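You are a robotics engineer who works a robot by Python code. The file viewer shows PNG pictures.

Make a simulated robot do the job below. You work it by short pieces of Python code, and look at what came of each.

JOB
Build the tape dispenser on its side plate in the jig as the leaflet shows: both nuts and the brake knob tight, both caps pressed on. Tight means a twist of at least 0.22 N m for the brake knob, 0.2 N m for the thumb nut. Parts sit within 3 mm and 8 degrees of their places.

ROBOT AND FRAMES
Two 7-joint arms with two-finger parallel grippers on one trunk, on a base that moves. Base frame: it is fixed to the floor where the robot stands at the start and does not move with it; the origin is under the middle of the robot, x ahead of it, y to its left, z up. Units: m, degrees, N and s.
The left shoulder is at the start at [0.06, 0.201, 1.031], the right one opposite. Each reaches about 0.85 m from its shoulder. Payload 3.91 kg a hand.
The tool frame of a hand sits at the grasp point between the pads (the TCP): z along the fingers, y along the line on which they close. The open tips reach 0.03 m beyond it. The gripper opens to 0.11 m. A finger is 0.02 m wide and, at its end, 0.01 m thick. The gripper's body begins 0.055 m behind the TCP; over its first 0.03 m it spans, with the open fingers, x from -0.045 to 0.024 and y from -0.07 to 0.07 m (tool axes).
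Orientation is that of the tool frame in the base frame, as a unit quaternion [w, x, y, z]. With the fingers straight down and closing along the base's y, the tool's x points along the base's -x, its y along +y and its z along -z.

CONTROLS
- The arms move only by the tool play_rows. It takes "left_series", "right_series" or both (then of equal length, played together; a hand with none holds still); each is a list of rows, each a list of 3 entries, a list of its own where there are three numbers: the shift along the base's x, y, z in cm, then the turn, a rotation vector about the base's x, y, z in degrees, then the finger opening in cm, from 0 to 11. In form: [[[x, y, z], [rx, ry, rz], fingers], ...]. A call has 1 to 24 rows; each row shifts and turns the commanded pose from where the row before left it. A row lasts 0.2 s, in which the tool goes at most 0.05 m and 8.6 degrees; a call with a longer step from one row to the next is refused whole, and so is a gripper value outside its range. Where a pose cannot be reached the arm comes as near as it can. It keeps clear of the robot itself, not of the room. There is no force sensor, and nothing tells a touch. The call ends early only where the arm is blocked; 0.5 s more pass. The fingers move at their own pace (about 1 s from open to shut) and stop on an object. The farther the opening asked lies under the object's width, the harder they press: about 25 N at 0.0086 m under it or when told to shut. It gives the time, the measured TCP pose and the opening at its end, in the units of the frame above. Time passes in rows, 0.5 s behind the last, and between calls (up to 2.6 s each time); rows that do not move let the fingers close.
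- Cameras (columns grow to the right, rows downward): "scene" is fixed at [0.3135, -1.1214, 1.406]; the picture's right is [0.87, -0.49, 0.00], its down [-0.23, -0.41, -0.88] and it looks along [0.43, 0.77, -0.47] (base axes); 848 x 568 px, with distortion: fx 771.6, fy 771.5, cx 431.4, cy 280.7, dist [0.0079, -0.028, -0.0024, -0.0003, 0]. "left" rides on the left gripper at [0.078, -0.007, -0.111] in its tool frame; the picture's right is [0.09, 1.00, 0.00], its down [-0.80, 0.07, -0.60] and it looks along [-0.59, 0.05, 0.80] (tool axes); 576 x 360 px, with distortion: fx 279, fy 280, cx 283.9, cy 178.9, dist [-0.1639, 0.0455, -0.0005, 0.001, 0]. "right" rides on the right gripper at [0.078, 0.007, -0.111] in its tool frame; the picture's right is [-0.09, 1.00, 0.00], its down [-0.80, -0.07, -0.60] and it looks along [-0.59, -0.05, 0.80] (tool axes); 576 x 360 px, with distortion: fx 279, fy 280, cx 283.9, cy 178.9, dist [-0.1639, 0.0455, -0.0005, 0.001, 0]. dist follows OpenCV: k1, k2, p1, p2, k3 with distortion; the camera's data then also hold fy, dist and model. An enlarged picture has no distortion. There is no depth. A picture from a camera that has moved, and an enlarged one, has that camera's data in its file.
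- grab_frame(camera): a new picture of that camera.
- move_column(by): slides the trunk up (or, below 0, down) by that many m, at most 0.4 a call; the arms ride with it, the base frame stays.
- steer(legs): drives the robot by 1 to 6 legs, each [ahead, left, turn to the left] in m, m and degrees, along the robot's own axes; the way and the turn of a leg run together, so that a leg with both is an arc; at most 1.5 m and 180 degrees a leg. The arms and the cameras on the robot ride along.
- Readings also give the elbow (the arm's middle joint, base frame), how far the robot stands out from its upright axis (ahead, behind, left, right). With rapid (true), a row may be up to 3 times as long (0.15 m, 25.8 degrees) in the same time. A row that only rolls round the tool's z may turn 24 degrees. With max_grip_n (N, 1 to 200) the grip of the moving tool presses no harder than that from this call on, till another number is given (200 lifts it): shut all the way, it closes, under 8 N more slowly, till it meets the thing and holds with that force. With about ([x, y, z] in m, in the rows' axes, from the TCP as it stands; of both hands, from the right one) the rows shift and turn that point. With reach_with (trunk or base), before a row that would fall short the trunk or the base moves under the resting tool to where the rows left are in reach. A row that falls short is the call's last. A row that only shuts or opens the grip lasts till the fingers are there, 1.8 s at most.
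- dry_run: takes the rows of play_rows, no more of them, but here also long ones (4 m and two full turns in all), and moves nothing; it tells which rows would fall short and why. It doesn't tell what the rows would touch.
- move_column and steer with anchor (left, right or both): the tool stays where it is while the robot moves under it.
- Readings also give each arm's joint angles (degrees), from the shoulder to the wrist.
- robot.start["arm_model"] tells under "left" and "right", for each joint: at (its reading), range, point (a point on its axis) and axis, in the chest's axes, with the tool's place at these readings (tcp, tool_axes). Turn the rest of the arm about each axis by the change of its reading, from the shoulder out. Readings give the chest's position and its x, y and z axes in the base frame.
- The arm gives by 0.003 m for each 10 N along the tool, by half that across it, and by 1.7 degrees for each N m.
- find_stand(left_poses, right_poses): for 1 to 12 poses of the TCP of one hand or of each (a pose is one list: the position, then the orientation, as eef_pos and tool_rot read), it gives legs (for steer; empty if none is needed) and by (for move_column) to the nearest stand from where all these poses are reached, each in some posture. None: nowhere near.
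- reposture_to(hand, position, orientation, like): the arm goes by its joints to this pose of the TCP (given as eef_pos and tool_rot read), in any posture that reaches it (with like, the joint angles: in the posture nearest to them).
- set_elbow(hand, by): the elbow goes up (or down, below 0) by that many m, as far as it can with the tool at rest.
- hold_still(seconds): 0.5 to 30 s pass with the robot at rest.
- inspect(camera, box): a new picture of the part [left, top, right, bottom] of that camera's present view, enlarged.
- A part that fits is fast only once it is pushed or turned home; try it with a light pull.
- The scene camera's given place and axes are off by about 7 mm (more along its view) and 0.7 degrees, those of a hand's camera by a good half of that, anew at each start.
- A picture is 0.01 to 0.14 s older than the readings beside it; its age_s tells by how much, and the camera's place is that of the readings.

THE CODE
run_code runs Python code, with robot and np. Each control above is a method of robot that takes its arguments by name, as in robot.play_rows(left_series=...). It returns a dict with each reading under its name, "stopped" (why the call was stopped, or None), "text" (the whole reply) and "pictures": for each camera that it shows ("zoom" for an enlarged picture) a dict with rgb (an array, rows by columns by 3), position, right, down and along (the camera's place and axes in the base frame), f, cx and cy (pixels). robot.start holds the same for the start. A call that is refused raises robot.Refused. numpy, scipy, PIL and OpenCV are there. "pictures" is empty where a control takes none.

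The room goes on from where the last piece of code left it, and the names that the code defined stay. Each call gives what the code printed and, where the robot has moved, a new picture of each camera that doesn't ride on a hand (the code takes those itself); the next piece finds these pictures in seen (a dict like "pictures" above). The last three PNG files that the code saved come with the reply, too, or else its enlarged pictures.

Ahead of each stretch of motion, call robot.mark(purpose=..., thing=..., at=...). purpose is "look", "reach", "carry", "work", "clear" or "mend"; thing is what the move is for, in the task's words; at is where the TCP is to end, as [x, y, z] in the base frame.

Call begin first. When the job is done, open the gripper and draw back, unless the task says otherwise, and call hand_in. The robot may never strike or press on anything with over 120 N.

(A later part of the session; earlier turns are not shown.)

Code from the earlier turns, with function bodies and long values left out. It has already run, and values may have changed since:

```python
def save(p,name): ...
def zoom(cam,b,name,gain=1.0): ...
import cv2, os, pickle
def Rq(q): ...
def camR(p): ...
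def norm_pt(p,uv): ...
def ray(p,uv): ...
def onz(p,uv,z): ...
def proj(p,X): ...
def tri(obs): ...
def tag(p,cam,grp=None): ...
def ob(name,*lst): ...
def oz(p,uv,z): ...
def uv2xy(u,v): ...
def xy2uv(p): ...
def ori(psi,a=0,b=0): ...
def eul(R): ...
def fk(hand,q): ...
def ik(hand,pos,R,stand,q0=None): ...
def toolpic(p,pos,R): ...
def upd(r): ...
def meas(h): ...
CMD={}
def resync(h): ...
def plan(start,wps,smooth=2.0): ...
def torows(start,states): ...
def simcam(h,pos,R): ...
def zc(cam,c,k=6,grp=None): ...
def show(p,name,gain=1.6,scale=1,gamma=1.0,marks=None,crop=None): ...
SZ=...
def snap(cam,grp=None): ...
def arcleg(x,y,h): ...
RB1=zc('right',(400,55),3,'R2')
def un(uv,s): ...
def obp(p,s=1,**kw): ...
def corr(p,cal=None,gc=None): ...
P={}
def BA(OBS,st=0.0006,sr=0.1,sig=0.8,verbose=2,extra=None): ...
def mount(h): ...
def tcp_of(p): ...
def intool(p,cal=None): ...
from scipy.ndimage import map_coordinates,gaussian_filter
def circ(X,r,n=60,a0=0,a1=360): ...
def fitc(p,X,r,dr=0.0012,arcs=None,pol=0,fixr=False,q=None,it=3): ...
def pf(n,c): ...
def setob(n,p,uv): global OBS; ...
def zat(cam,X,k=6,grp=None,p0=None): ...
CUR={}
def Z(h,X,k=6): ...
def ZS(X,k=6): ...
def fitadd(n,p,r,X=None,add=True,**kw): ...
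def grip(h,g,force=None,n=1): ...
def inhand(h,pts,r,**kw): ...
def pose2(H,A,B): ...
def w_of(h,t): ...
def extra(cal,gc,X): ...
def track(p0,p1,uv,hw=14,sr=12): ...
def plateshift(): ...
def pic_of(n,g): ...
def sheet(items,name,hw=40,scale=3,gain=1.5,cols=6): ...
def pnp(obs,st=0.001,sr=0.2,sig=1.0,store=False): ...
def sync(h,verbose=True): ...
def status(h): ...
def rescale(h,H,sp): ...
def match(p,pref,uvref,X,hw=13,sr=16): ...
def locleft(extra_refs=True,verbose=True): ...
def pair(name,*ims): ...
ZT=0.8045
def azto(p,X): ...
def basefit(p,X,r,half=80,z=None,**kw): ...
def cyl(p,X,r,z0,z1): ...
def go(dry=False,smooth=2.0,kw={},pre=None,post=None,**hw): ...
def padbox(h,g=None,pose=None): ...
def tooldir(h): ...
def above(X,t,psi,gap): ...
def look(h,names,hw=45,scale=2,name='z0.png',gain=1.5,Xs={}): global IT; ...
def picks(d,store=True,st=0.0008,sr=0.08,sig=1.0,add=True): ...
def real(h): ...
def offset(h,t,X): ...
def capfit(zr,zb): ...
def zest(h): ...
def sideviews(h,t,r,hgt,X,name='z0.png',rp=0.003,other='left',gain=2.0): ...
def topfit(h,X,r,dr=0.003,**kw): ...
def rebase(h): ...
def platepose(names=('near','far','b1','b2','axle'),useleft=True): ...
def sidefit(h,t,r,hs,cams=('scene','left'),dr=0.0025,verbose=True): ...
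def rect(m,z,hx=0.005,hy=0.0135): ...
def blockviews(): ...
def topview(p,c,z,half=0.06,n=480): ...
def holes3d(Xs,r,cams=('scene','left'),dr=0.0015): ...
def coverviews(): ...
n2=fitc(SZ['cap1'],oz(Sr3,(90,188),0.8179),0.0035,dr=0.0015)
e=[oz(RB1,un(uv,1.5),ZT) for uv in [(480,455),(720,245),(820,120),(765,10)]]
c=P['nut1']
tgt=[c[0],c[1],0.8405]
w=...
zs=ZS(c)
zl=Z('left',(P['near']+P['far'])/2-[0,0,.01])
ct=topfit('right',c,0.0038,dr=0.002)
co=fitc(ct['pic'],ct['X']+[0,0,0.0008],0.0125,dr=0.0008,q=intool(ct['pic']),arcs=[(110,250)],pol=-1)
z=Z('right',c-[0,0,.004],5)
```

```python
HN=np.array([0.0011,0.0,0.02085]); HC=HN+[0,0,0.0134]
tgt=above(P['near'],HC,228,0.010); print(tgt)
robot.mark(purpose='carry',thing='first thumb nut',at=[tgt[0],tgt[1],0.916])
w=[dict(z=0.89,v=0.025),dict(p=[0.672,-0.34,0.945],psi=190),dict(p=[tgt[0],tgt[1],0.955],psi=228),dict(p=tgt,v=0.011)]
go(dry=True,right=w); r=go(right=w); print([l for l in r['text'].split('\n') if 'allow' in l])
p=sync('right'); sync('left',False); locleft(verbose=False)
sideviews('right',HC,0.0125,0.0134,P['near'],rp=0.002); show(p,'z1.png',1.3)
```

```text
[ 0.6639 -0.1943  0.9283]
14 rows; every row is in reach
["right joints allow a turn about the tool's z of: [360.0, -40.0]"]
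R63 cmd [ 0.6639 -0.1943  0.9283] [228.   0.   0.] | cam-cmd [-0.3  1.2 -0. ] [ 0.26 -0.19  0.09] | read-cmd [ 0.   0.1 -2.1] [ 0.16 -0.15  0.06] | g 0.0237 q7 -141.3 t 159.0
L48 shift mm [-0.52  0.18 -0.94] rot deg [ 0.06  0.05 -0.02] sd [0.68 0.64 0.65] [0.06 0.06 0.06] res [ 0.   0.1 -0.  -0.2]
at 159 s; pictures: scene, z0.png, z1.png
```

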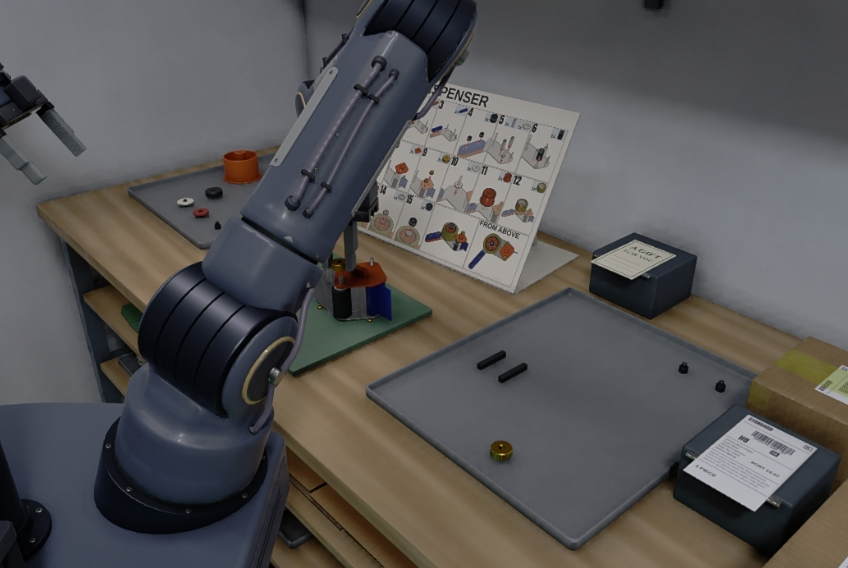

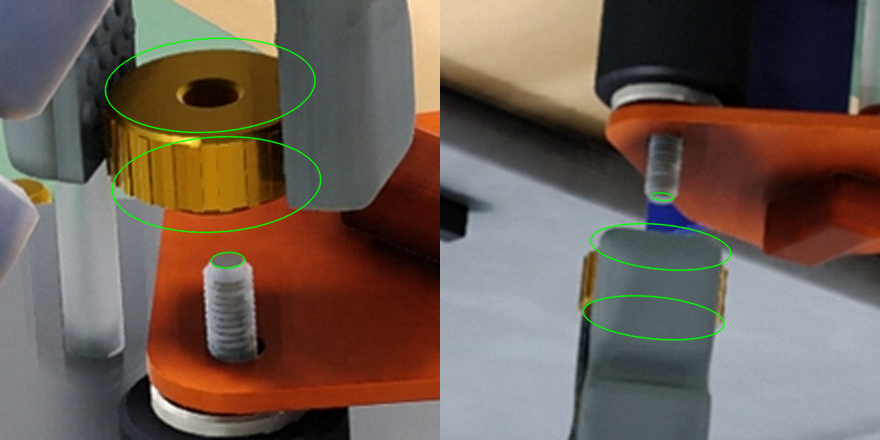

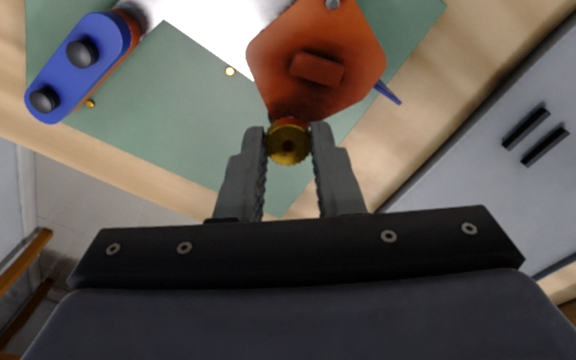

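```python
go(smooth=1.0,right=[dict(dp=[0,0,-0.008],v=0.005),dict(dp=[0,0,-0.0055],v=0.002)])
p=sync('right'); sync('left',False)
def nutviews(X,name='z0.png',h='right',other='left'):
    z=Z(h,w_of(h,HN)); zs=ZS(X); zl=Z(other,X)
    uv=proj(corr(zs),X)[0].astype(int); ul=proj(corr(zl),X)[0].astype(int)
    pair(name,show(z,None,1.6,marks=[proj(intool(z),circ(HN,RN))],crop=[90,0,490,358]),show(zs,None,2,2,crop=[uv[0]-110,uv[1]-90,uv[0]+110,uv[1]+90]),show(zl,None,2.2,2,crop=[ul[0]-110,ul[1]-90,ul[0]+110,ul[1]+90]))
RN=0.0038; nutviews(P['near'])
```

```text
R64 cmd [ 0.6639 -0.1943  0.9148] [228.   0.   0.] | cam-cmd [-0.3  1.5 -0.9] [ 0.17 -0.12  0.07] | read-cmd [ 0.2  0.5 -1.9] [ 0.16 -0.05  0.1 ] | g 0.0237 q7 -140.4 t 160.5
at 161 s; pictures: scene, z0.png
```

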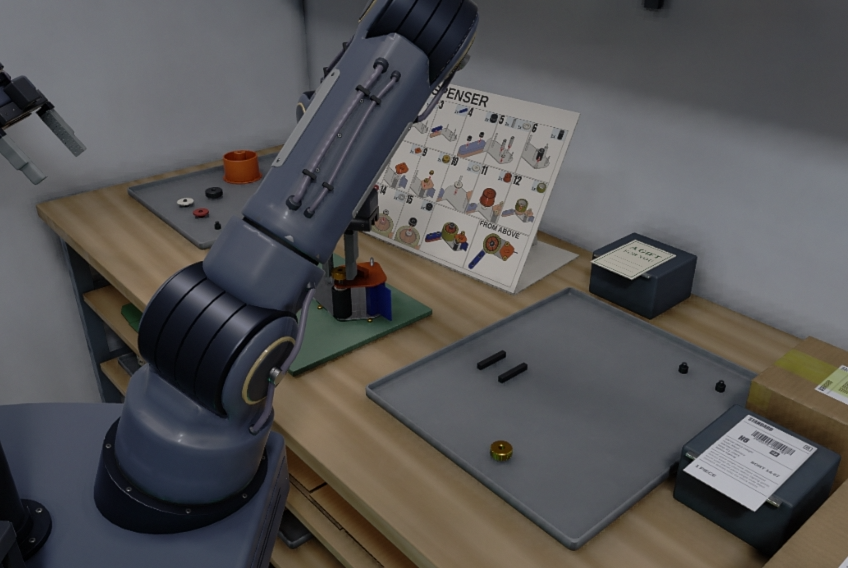

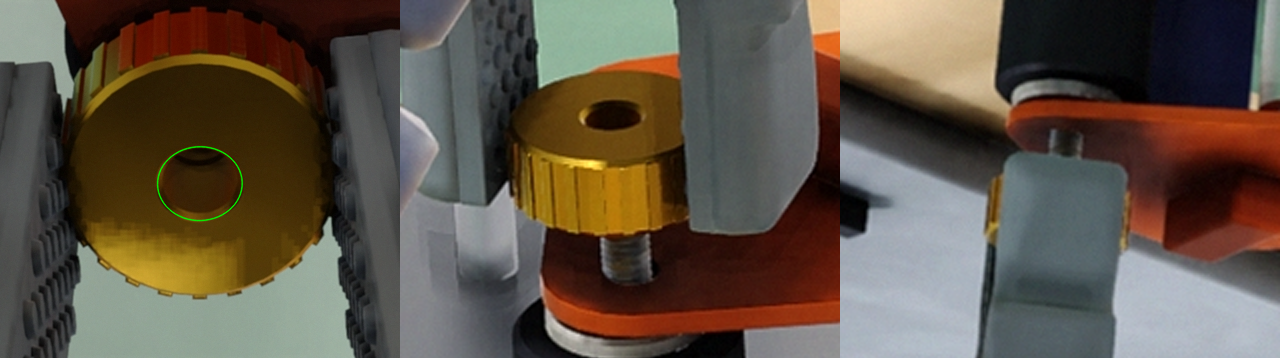

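```python
go(smooth=0,right=[dict(dp=[0,0,-0.004],n=3)])
p=sync('right'); sync('left',False); nutviews(P['near'])
```

```text
R65 cmd [ 0.6639 -0.1943  0.9108] [228.   0.   0.] | cam-cmd [-1.   1.   0.7] [ 0.12 -0.17  0.07] | read-cmd [ 0.1 -0.8 -0.6] [ 0.16 -0.05  0.1 ] | g 0.0237 q7 -140.3 t 161.4
at 161 s; pictures: scene, z0.png
```

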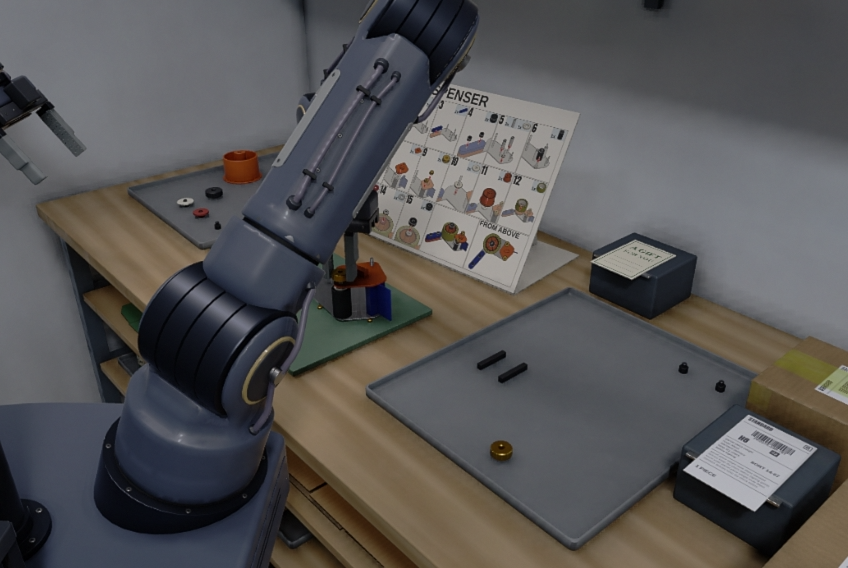

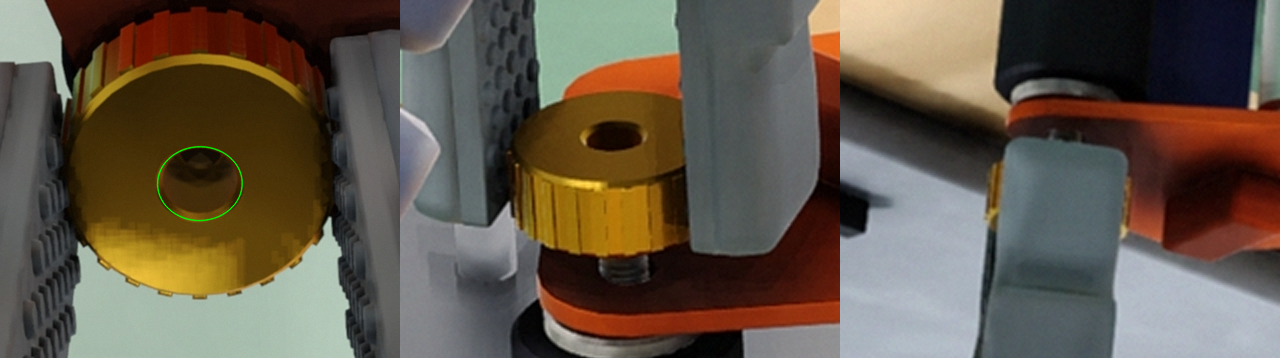

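```python
def turn(h,deg,dz,ax,step=15.,ease=True,pre=None,post=None,kw={}):
    """turn the tool by deg about the vertical through the in-hand point ax, sinking dz"""
    s0=CMD[h].copy(); rows=[]; st=[]
    if pre is not None: s0[6]=pre; st.append(s0.copy())
    A=s0[:3]+ori(*s0[3:6])@ax
    n=int(np.ceil(abs(deg)/step))+(1 if ease else 0); wgt=np.ones(n)
    if ease and n>2: wgt[0]=wgt[-1]=0.5
    for f in np.cumsum(wgt)/wgt.sum():
        s=s0.copy(); s[3]+=deg*f; s[:3]=A-ori(*s[3:6])@ax+[0,0,dz*f]; st.append(s)
    if post is not None: s=st[-1].copy(); s[6]=post; st.append(s)
    assert len(st)<=24,len(st)
    r=upd(robot.play_rows(**{h+'_series':torows(CMD[h],st)},rapid=bool(step>8.5),**kw)); CMD[h]=st[-1].copy()
    if r['stopped'] or 'short' in r['text']: print('STOPPED',r['text'])
    print([l for l in r['text'].split('\n') if 'allow' in l]); return r
robot.mark(purpose='work',thing='first thumb nut',at=[0.6645,-0.1935,0.906])
turn('right',-150,-0.001,HN)
p=sync('right'); sync('left',False); nutviews(P['near'])
```

```text
["right joints allow a turn about the tool's z of: [250.0, -190.0]"]
R66 cmd [ 0.6649 -0.1924  0.9098] [78.  0.  0.] | cam-cmd [0.1 0.2 0.4] [0.03 0.35 0.08] | read-cmd [ 0.4 -0.  -1.9] [0.07 0.5  0.11] | g 0.0237 q7 -3.4 t 164.0
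at 164 s; pictures: scene, z0.png
```

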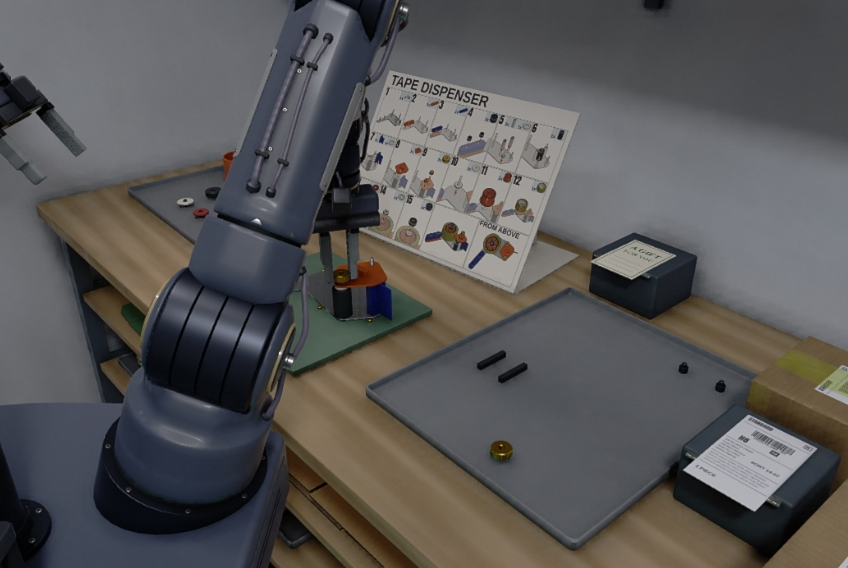

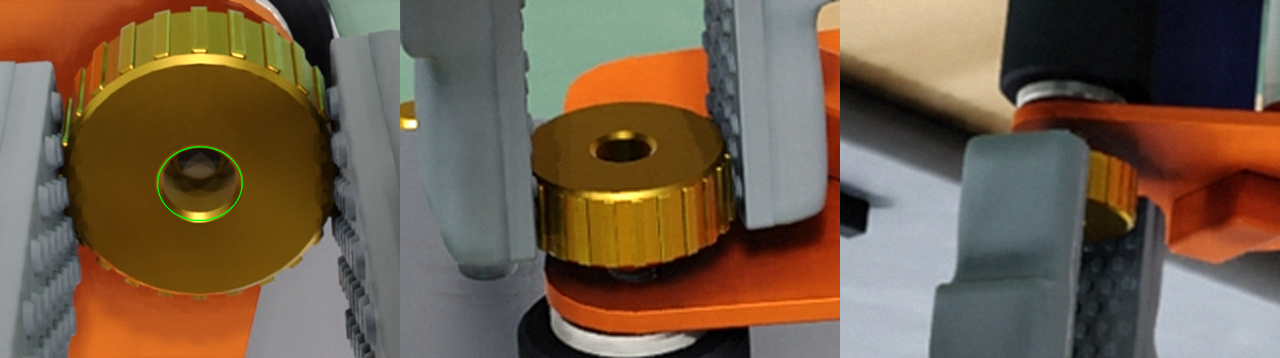

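```python
def nutz(h='right',X=None,r=0.0038):
    X=w_of(h,HN) if X is None else X; z=ZS(X); best=None
    for dz in (-0.002,-0.001,0,0.001,0.002):
        c_=fitc(z,X+[0,0,dz],r,dr=0.001,fixr=True)
        if best is None or c_['mad']<best['mad']: best=c_
    o,d_=ray(corr(z),best['uv']); s_=((P['near']-o)[:2]@d_[:2])/(d_[:2]@d_[:2]); print('nut top by scene',o+s_*d_,best['mad'].__round__(2))
nutz()
CMD_=CMD['right'].copy()
turn('right',-168,-0.0014,HN)
p=sync('right'); sync('left',False); nutviews(P['near']); nutz()
```

```text
nut top by scene [ 0.6643 -0.1933  0.8894] 0.15
["right joints allow a turn about the tool's z of: [80.0, -360.0]"]
R67 cmd [ 0.6646 -0.1946  0.9084] [-90.   0.   0.] | cam-cmd [1.4 1.1 0.4] [-0.18  0.11 -0.03] | read-cmd [1.8 0.6 0. ] [-0.08  0.16 -0.  ] | g 0.0237 q7 143.8 t 166.9
nut top by scene [ 0.6655 -0.1938  0.8886] 0.13
at 167 s; pictures: scene, z0.png
```

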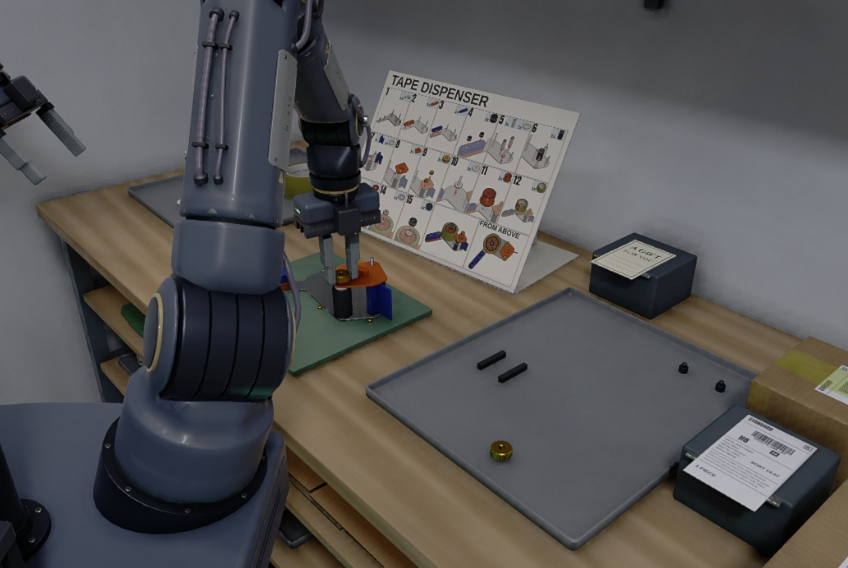

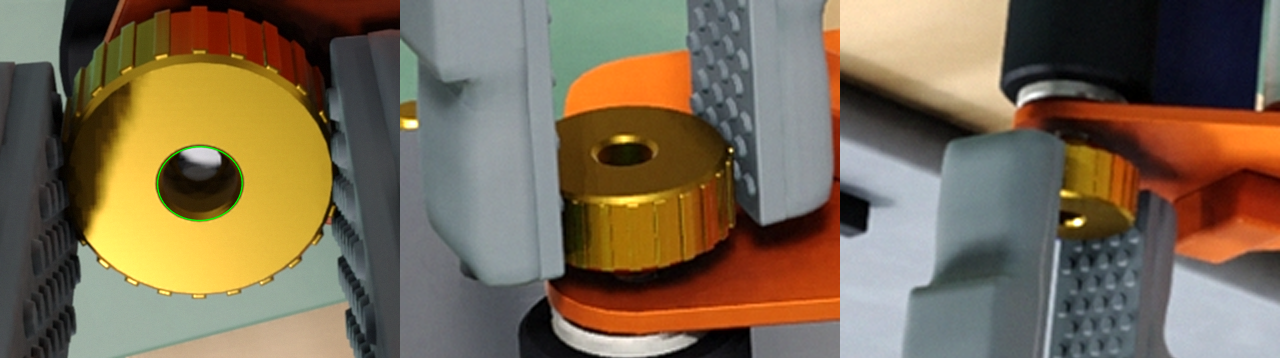

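```python
def rewind(h,psi,axy,z,gopen,gclose,lift=0.005,step=24.):
    s0=CMD[h].copy(); s0[6]=gopen; st=[s0.copy()]; deg=psi-s0[3]
    n=int(np.ceil(abs(deg)/step))+2; wgt=np.ones(n); wgt[0]=wgt[-1]=0.2; wgt[1]=wgt[-2]=0.8
    for i,f in enumerate(np.cumsum(wgt)/wgt.sum()):
        s=s0.copy(); s[3]+=deg*f; k=min(1,(i+1)/2); s[:2]=s0[:2]+(np.array(axy)-s0[:2])*k
        s[2]=z+(lift if i<n-2 else lift*0.4 if i==n-2 else 0); st.append(s)
    st.append(st[-1].copy()); s=st[-1].copy(); s[6]=gclose; st.append(s)
    r=upd(robot.play_rows(**{h+'_series':torows(CMD[h],st)},rapid=True)); CMD[h]=st[-1].copy()
    if r['stopped'] or 'short' in r['text']: print('STOPPED',r['text'])
    return r
AX=(0.664,-0.1937)
rewind('right',228,AX,0.9092,0.033,0.012)
p=sync('right'); sync('left',False)
def regrip_fit(h,ztop,r=0.0038):
    global HN
    a,R=tcp_of(CUR[h]); ct=topfit(h,np.array([a[0],a[1],ztop]),r,dr=0.003); HN=ct['X']; return ct
regrip_fit('right',0.8886); nutviews(P['near']); nutz()
```

```text
R68 cmd [ 0.664  -0.1937  0.9092] [228.   0.   0.] | cam-cmd [0.  0.7 2.2] [-0.05 -0.36  0.07] | read-cmd [ 0.5 -0.3 -0.6] [ 0.01 -0.2   0.16] | g 0.0236 q7 -140.4 t 171.6
in tool mm [ 0.13 -0.04 21.69] mad 0.099
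nut top by scene [ 0.6641 -0.1933  0.8887] 0.08
at 172 s; pictures: scene, z0.png
```

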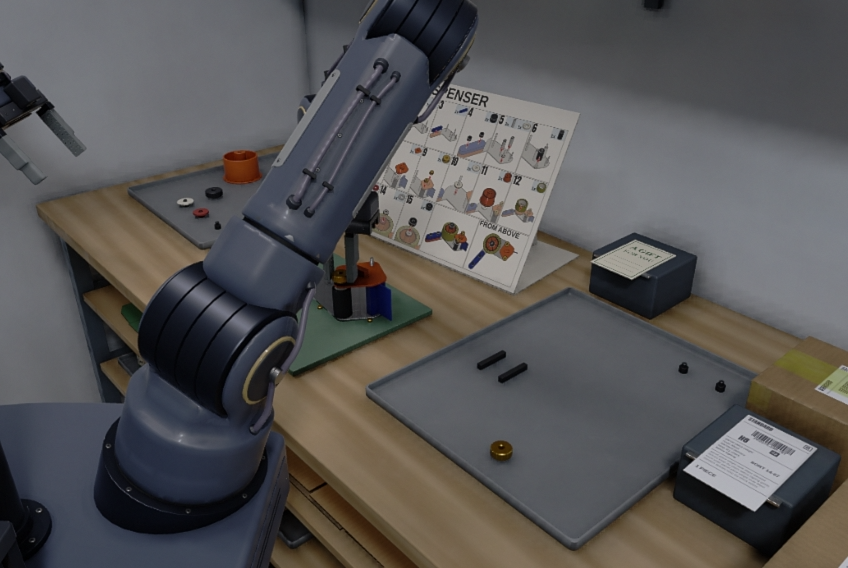

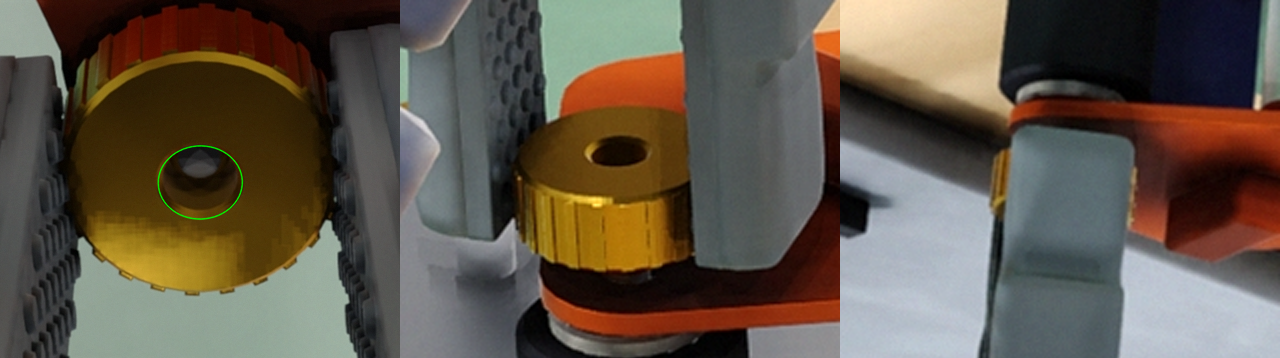

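```python
turn('right',-318,-0.002,HN*[0,0,1],step=18)
p=sync('right'); sync('left',False); nutviews(P['near']); nutz()
```

```text
["right joints allow a turn about the tool's z of: [80.0, -360.0]"]
R69 cmd [ 0.664  -0.1937  0.9072] [-90.   0.   0.] | cam-cmd [ 0.  -0.3  0.5] [-0.02 -0.29  0.1 ] | read-cmd [ 1.2 -0.3 -0.1] [-0.16 -0.16  0.16] | g 0.0238 q7 143.4 t 175.8
nut top by scene [ 0.6641 -0.1933  0.885 ] 0.16
at 176 s; pictures: scene, z0.png
```

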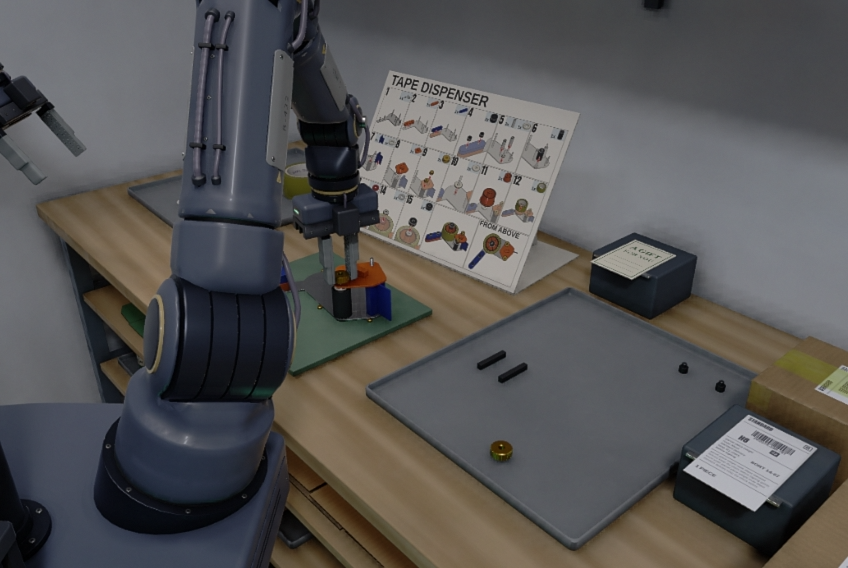

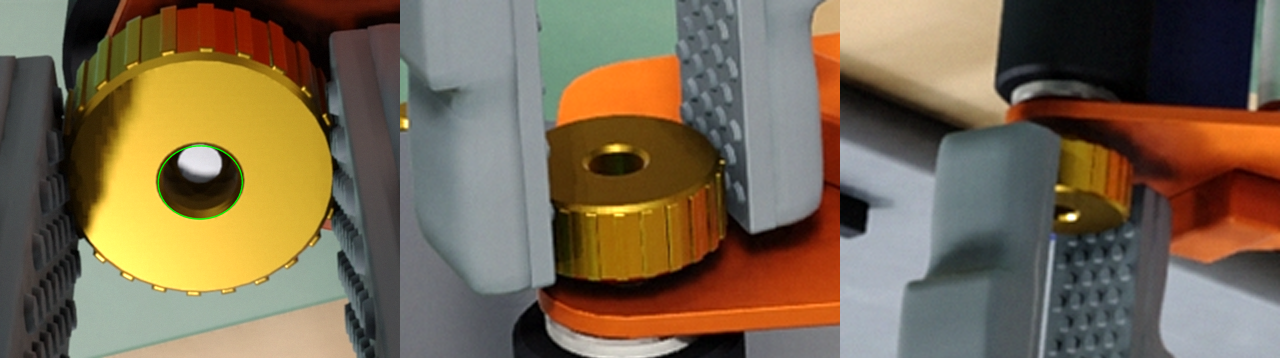

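```python
def studdepth(h='right',ztop=0.8842,r=0.002):
    z=Z(h,w_of(h,HN)); q=intool(z); g=z['rgb'].astype(float); c0=proj(q,HN)[0]
    return z
rewind('right',228,AX,0.9080,0.033,0.012)
p=sync('right'); za=Z('right',w_of('right',HN))
turn('right',-318,-0.0018,HN*[0,0,1],step=18)
p=sync('right'); sync('left',False); nutviews(P['near']); zb=Z('right',w_of('right',HN))
pair('z1.png',show(za,None,1.6),show(zb,None,1.6))
```

```text
R70 cmd [ 0.664  -0.1937  0.908 ] [228.   0.   0.] | cam-cmd [ 1.   3.3 -1. ] [-0.09 -0.34  0.31] | read-cmd [ 2.1  0.7 -0.3] [-0.1  -0.24  0.27] | g 0.0237 q7 -140.8 t 180.5
["right joints allow a turn about the tool's z of: [80.0, -360.0]"]
R71 cmd [ 0.664  -0.1937  0.9062] [-90.   0.   0.] | cam-cmd [-0.4  0.4  0.4] [-0.16  0.25 -0.03] | read-cmd [ 0.5 -1.4 -0.6] [-0.08  0.4  -0.08] | g 0.0233 q7 142.5 t 184.7
at 185 s; pictures: scene, z0.png, z1.png
```

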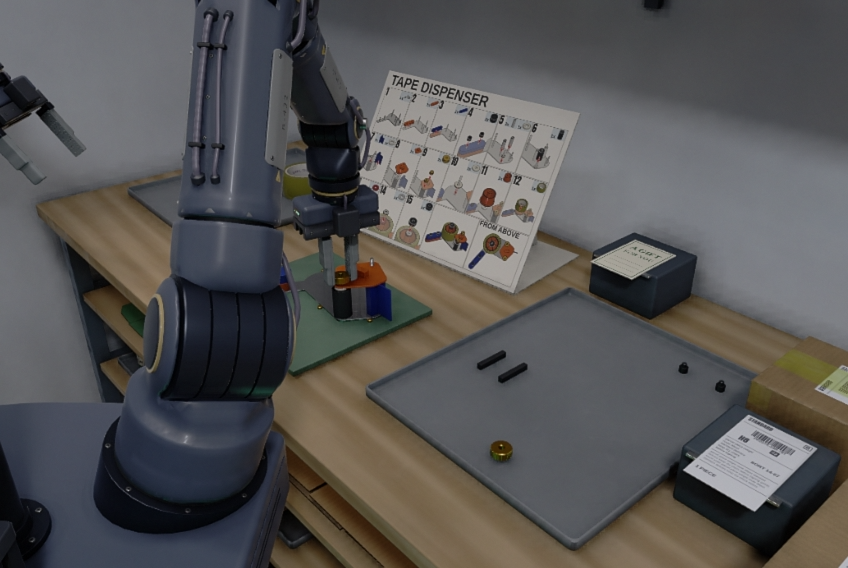

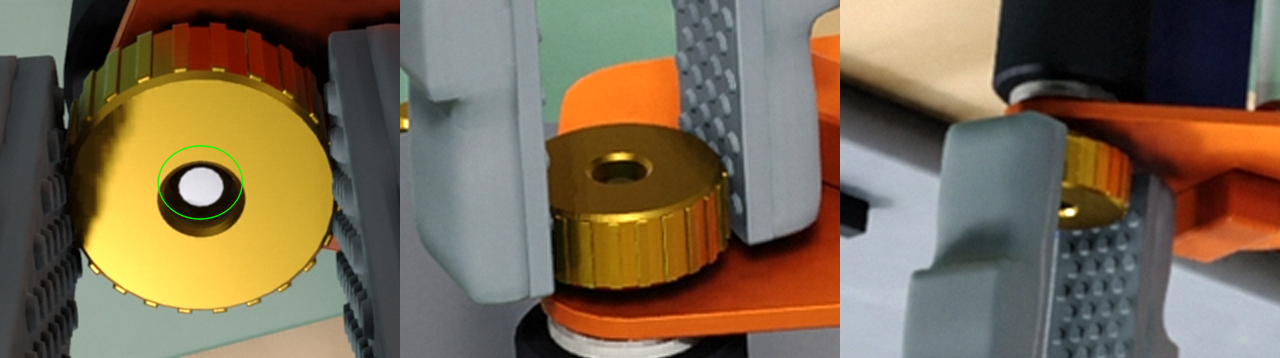

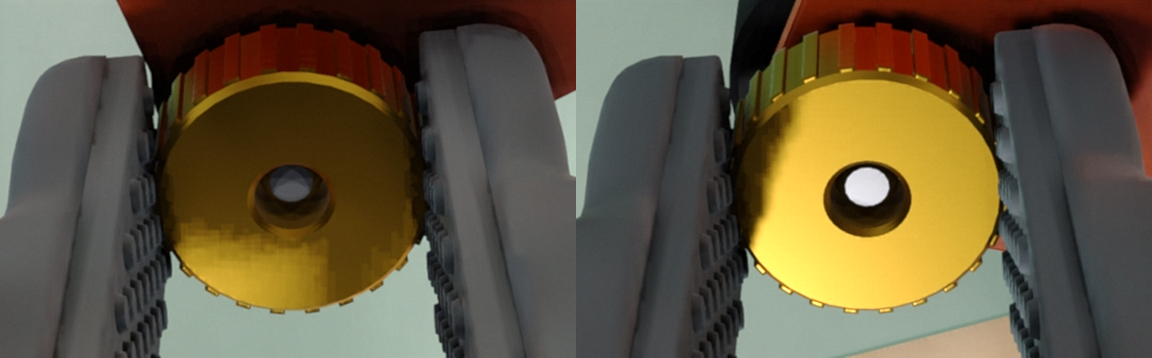

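```python
rewind('right',228,AX,0.9070,0.033,0.012)
p=sync('right'); ct=regrip_fit('right',0.8865); za=ct['pic']
def knurl(z,h='right',r=0.0122,dz=0.001):
    """phase (deg) of the knurl ribs round the top rim, in the tool frame"""
    q=intool(z); th=np.radians(np.arange(120,240,0.25)); pts=HN+[0,0,dz]+np.stack([np.cos(th),np.sin(th),0*th],1)*(r+0.0002)
    uv=proj(q,pts); g=cv2.cvtColor(z['rgb'],cv2.COLOR_RGB2LAB)[...,2].astype(float); v=map_coordinates(g,[uv[:,1],uv[:,0]],order=1); v-=gaussian_filter(v,40)
    c_=(v*np.exp(1j*24*th)).sum(); return round(np.degrees(np.angle(c_))/24,2),round(abs(c_)/len(th),1)
print(knurl(za))
turn('right',-200,-0.001,HN,step=18)
p=sync('right'); sync('left',False); nutviews(P['near']); zb=Z('right',w_of('right',HN)); print(knurl(zb))
pair('z1.png',show(za,None,1.6,marks=[ct['ring']]),show(zb,None,1.6))
```

```text
R72 cmd [ 0.664  -0.1937  0.907 ] [228.   0.   0.] | cam-cmd [-0.1  1.7  0.8] [ 0.   -0.24  0.32] | read-cmd [ 0.7 -1.3 -1.3] [ 0.05 -0.19  0.42] | g 0.0239 q7 -140.7 t 189.5
in tool mm [-0.83  0.   20.55] mad 0.08
(np.float64(0.09), np.float64(2.6))
["right joints allow a turn about the tool's z of: [200.0, -240.0]"]
R73 cmd [ 0.6627 -0.1947  0.906 ] [28.  0.  0.] | cam-cmd [0.8 0.7 0.9] [-0.44  0.12  0.09] | read-cmd [ 2.2  0.5 -1. ] [-0.34  0.22  0.05] | g 0.0239 q7 41.4 t 192.5
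(np.float64(0.36), np.float64(1.6))
at 192 s; pictures: scene, z0.png, z1.png
```

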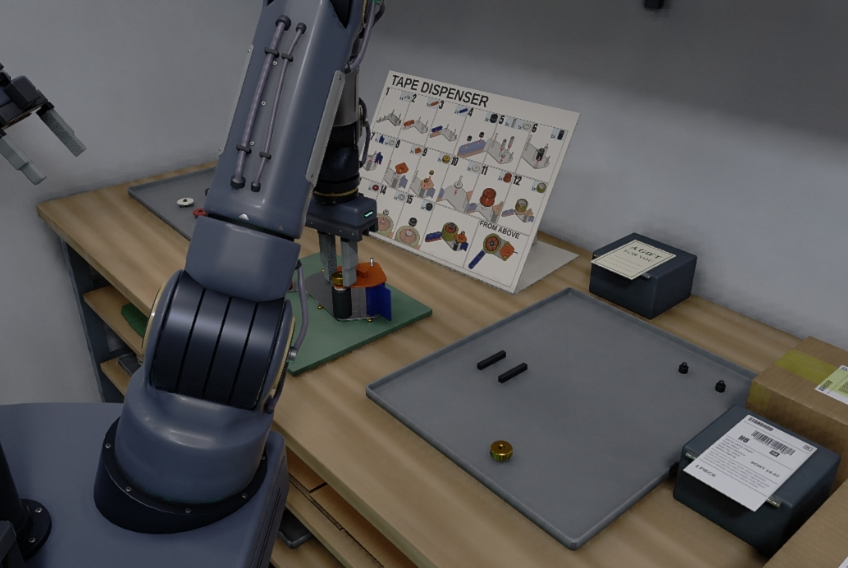

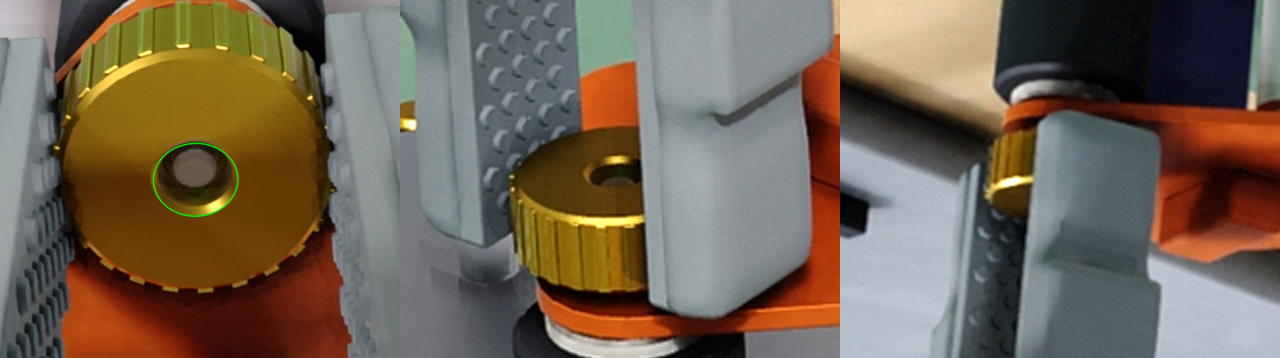

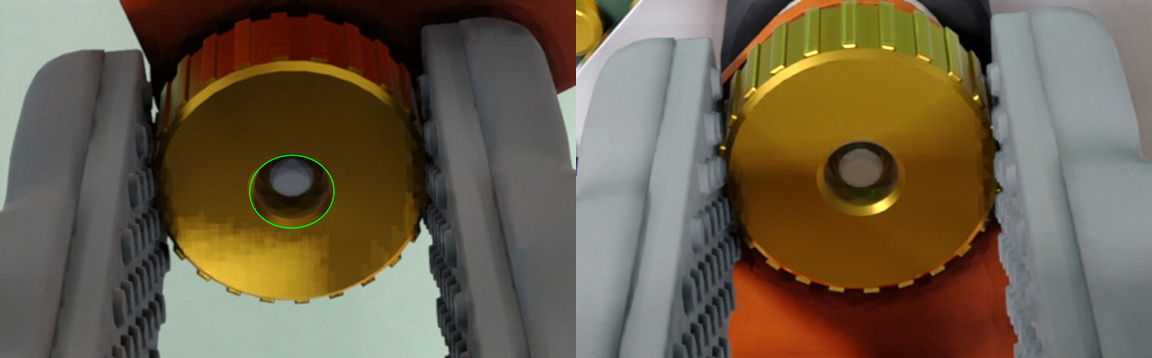

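```python
turn('right',-118,-0.0006,HN,step=12)
p=sync('right'); sync('left',False); nutviews(P['near']); zb=Z('right',w_of('right',HN)); print(knurl(zb))
```

```text
["right joints allow a turn about the tool's z of: [80.0, -360.0]"]
R74 cmd [ 0.6634 -0.1935  0.9054] [-90.   0.   0.] | cam-cmd [0.8 1.  0.7] [-0.24 -0.02  0.08] | read-cmd [ 0.6  1.2 -0.4] [-0.4  0.   0. ] | g 0.0239 q7 141.6 t 195.1
(np.float64(0.27), np.float64(3.9))
at 195 s; pictures: scene, z0.png
```

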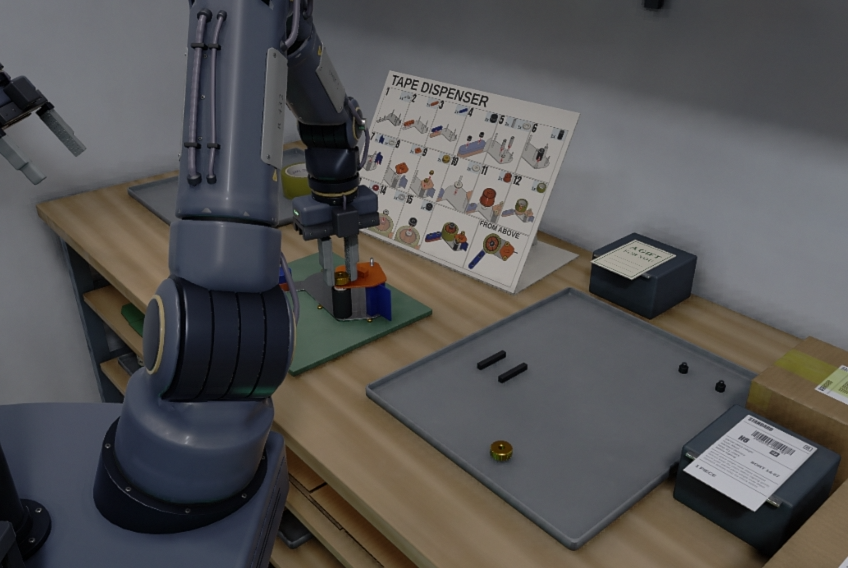

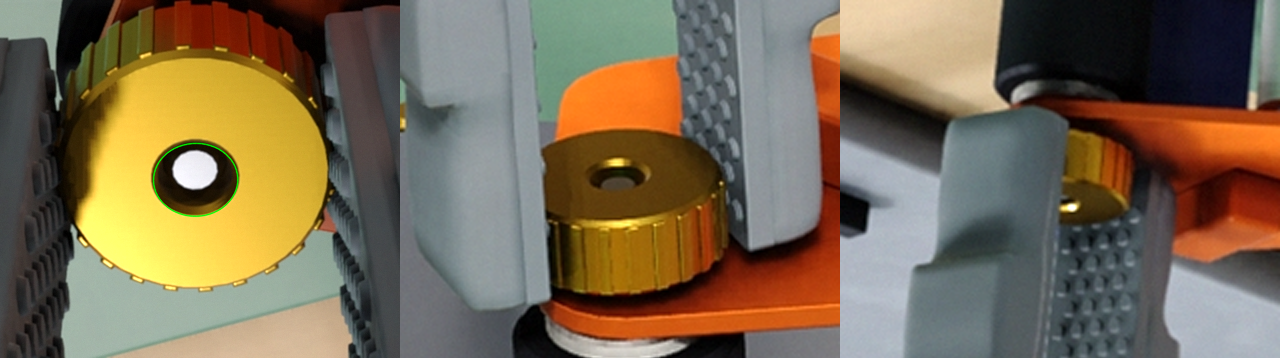

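```python
rewind('right',228,AX,0.9062,0.033,0.012)
p=sync('right'); ct=regrip_fit('right',0.8857); za=ct['pic']; print(knurl(za))
turn('right',-130,-0.0007,HN,step=12)
p=sync('right'); sync('left',False); nutviews(P['near']); zb=Z('right',w_of('right',HN)); print(knurl(zb))
```

```text
R75 cmd [ 0.664  -0.1937  0.9062] [228.   0.   0.] | cam-cmd [ 2.1 -0.1  0.3] [-0.26 -0.41 -0.11] | read-cmd [ 2.4  0.  -1.1] [-0.25 -0.31 -0.14] | g 0.0236 q7 -141.0 t 199.6
in tool mm [-0.32 -1.9  20.39] mad 0.192
(np.float64(-7.03), np.float64(1.0))
["right joints allow a turn about the tool's z of: [270.0, -170.0]"]
R76 cmd [ 0.6605 -0.1932  0.9055] [98.  0.  0.] | cam-cmd [ 3.1 -2.4  0.5] [-0.61  0.3  -0.23] | read-cmd [ 3.8 -1.6 -0.5] [-0.62  0.33 -0.14] | g 0.0236 q7 -21.2 t 202.4
(np.float64(3.16), np.float64(0.7))
at 202 s; pictures: scene, z0.png
```

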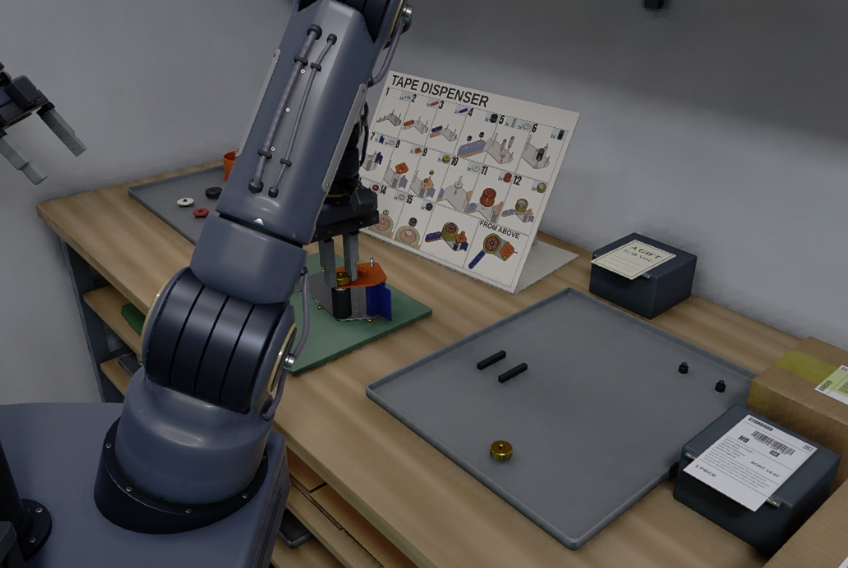

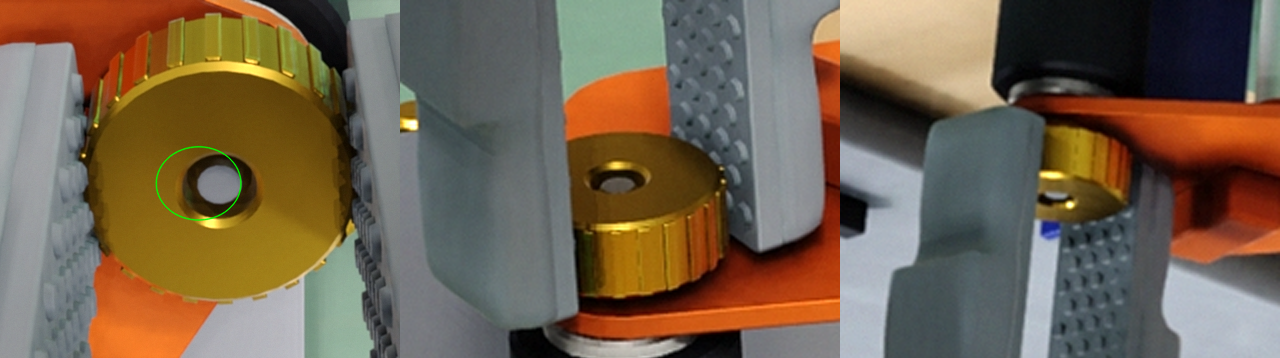

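```python
def regrip_fit(h,ztop,r=0.0038,ro=0.01198,dzo=0.0008):
    global HN
    zt=zest(h)-ztop; z=Z(h,w_of(h,[0,0,zt])); q=intool(z); best=None
    for dx in (-0.002,-0.001,0,0.001,0.002):
        c_=fitc(z,[dx,0,zt+dzo],ro,dr=0.001,q=q,fixr=True,arcs=[(110,250)])
        if abs(c_['X'][1])<0.0005 and (best is None or c_['mad']<best['mad']): best=c_
    HN=np.array([best['X'][0]+0.0003,0,zt]); best['pic']=z; print('axis in hand mm',(HN*1000).round(2),'mad',round(best['mad'],3)); return best
robot.mark(purpose='work',thing='first thumb nut',at=[0.664,-0.194,0.9055])
go(smooth=0,right=[dict(dp=[0.0031,-0.0013,0],n=2)])
p=sync('right'); sync('left',False); ct=regrip_fit('right',0.8853); print(knurl(za),knurl(ct['pic']))
pair('z0.png',show(za,None,2.2,marks=[proj(intool(za),circ(HN,.0038))]),show(ct['pic'],None,1.6,marks=[ct['ring'],proj(intool(ct['pic']),circ(HN,.0038))]))
now=zc('scene',(355,282)); show(now,'z1.png',1.8)
```

```text
R77 cmd [ 0.6636 -0.1945  0.9055] [98.  0.  0.] | cam-cmd [ 0.1 -1.1  0.4] [-0.61  0.28 -0.17] | read-cmd [ 0.7 -0.3 -0.5] [-0.62  0.33 -0.14] | g 0.0236 q7 -21.4 t 203.0
axis in hand mm [-1.41  0.   20.47] mad 0.036
(np.float64(3.21), np.float64(0.9)) (np.float64(3.29), np.float64(0.3))
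at 203 s; pictures: scene, z0.png, z1.png
```

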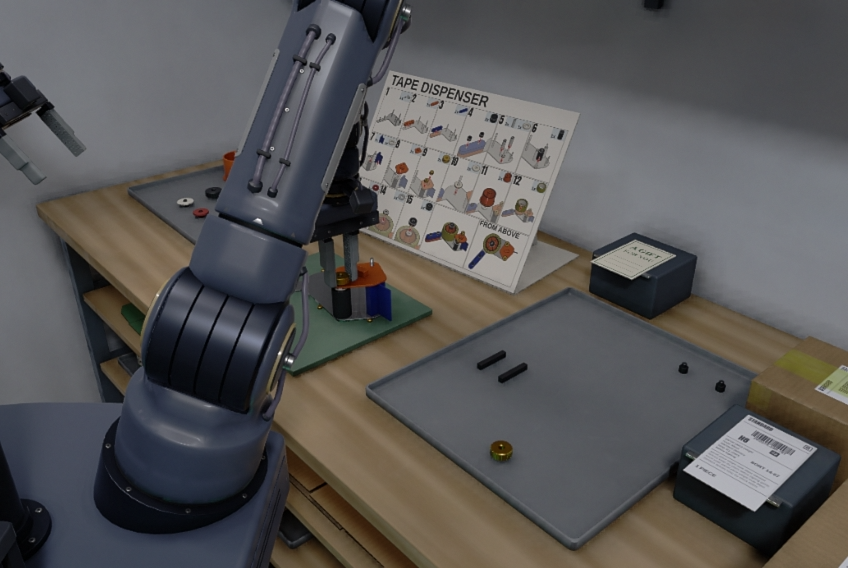

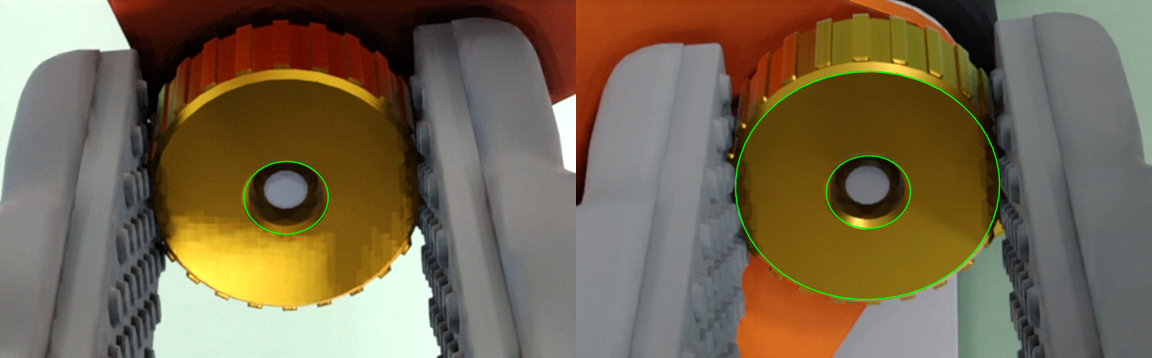

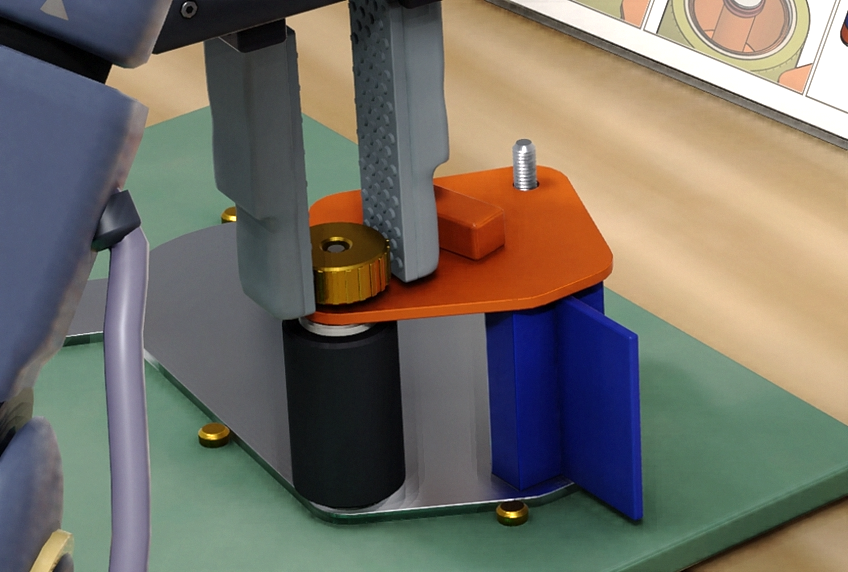

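```python
za=ct['pic']
turn('right',-100,-0.0005,HN,step=12)
p=sync('right'); sync('left',False); zb=Z('right',w_of('right',HN))
def rimstrip(zs_,name='z1.png',r0=0.0108,r1=0.0135):
    ims=[]
    for z in zs_:
        q=intool(z); th=np.radians(np.arange(-75,75,0.2)); rr=np.linspace(0.011,0.0,50)
        pts=HN+np.stack(np.broadcast_arrays(0.0126*np.cos(th)[None],0.0126*np.sin(th)[None],rr[:,None]),-1); uv=proj(q,pts.reshape(-1,3)).reshape(50,-1,2).astype(np.float32)
        ims.append(cv2.remap(z['rgb'],uv[...,0],uv[...,1],cv2.INTER_LINEAR))
    show(np.vstack(ims),name,2.2)
nutviews(P['near']); rimstrip([za,zb])
```

```text
["right joints allow a turn about the tool's z of: [170.0, -270.0]"]
R78 cmd [ 0.662  -0.1931  0.905 ] [-2.  0.  0.] | cam-cmd [ 1.1  0.2 -1.3] [ 0.11 -0.21 -0.15] | read-cmd [ 2.3  0.  -2.3] [ 0.17 -0.12 -0.11] | g 0.0238 q7 67.2 t 205.4
at 205 s; pictures: scene, z0.png, z1.png
```

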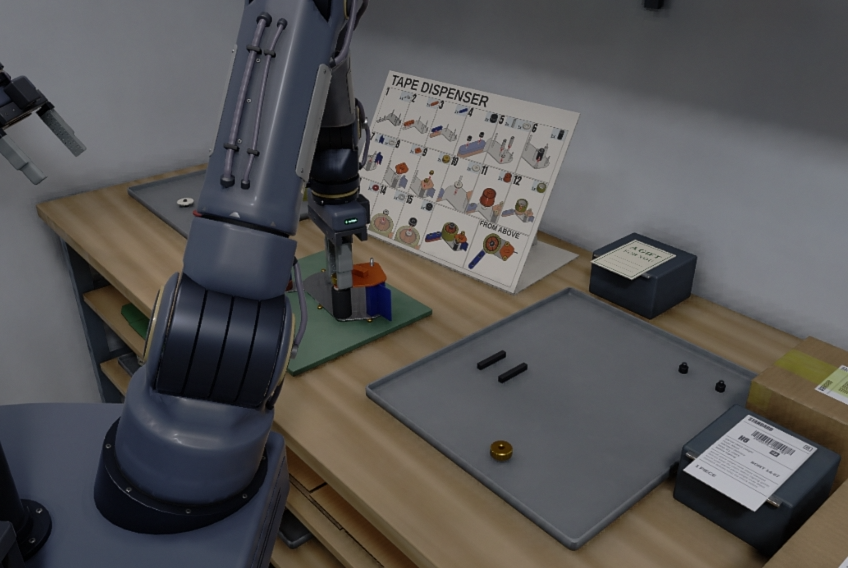

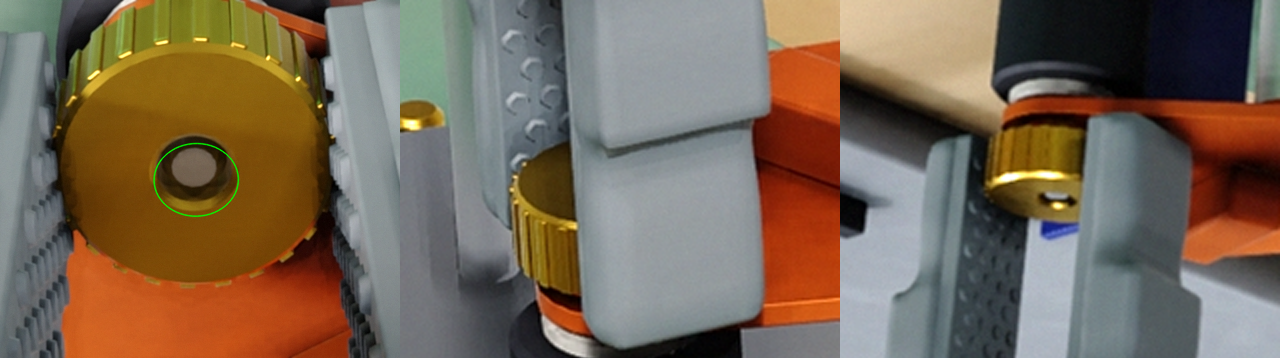

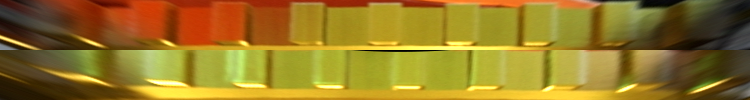

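```python
ct=regrip_fit('right',0.8853); za=ct['pic']; la=zc('left',proj(corr(CUR['left']),P['near'])[0],6,CUR['left']['grp']); bx=proj(corr(CUR['left']),P['near'])[0]
CMD['right'][:2]+=0  # keep the axis
turn('right',-22.5,0,HN,step=5)
p=sync('right'); sync('left',False); zb=Z('right',w_of('right',HN)); lb=zc('left',bx,6,CUR['left']['grp'])
rimstrip([za,zb]); pair('z0.png',show(la,None,2.2,3,crop=[220,120,360,240]),show(lb,None,2.2,3,crop=[220,120,360,240]),show(zb,None,1.6))
```

```text
axis in hand mm [ 0.57  0.   18.2 ] mad 0.062
["right joints allow a turn about the tool's z of: [140.0, -290.0]"]
R79 cmd [ 0.662  -0.1933  0.905 ] [-24.5   0.    0. ] | cam-cmd [ 0.5  1.1 -2. ] [ 0.17 -0.24 -0.11] | read-cmd [ 0.3  0.8 -1. ] [ 0.13 -0.02 -0.11] | g 0.0234 q7 86.7 t 206.9
at 207 s; pictures: scene, z1.png, z0.png
```

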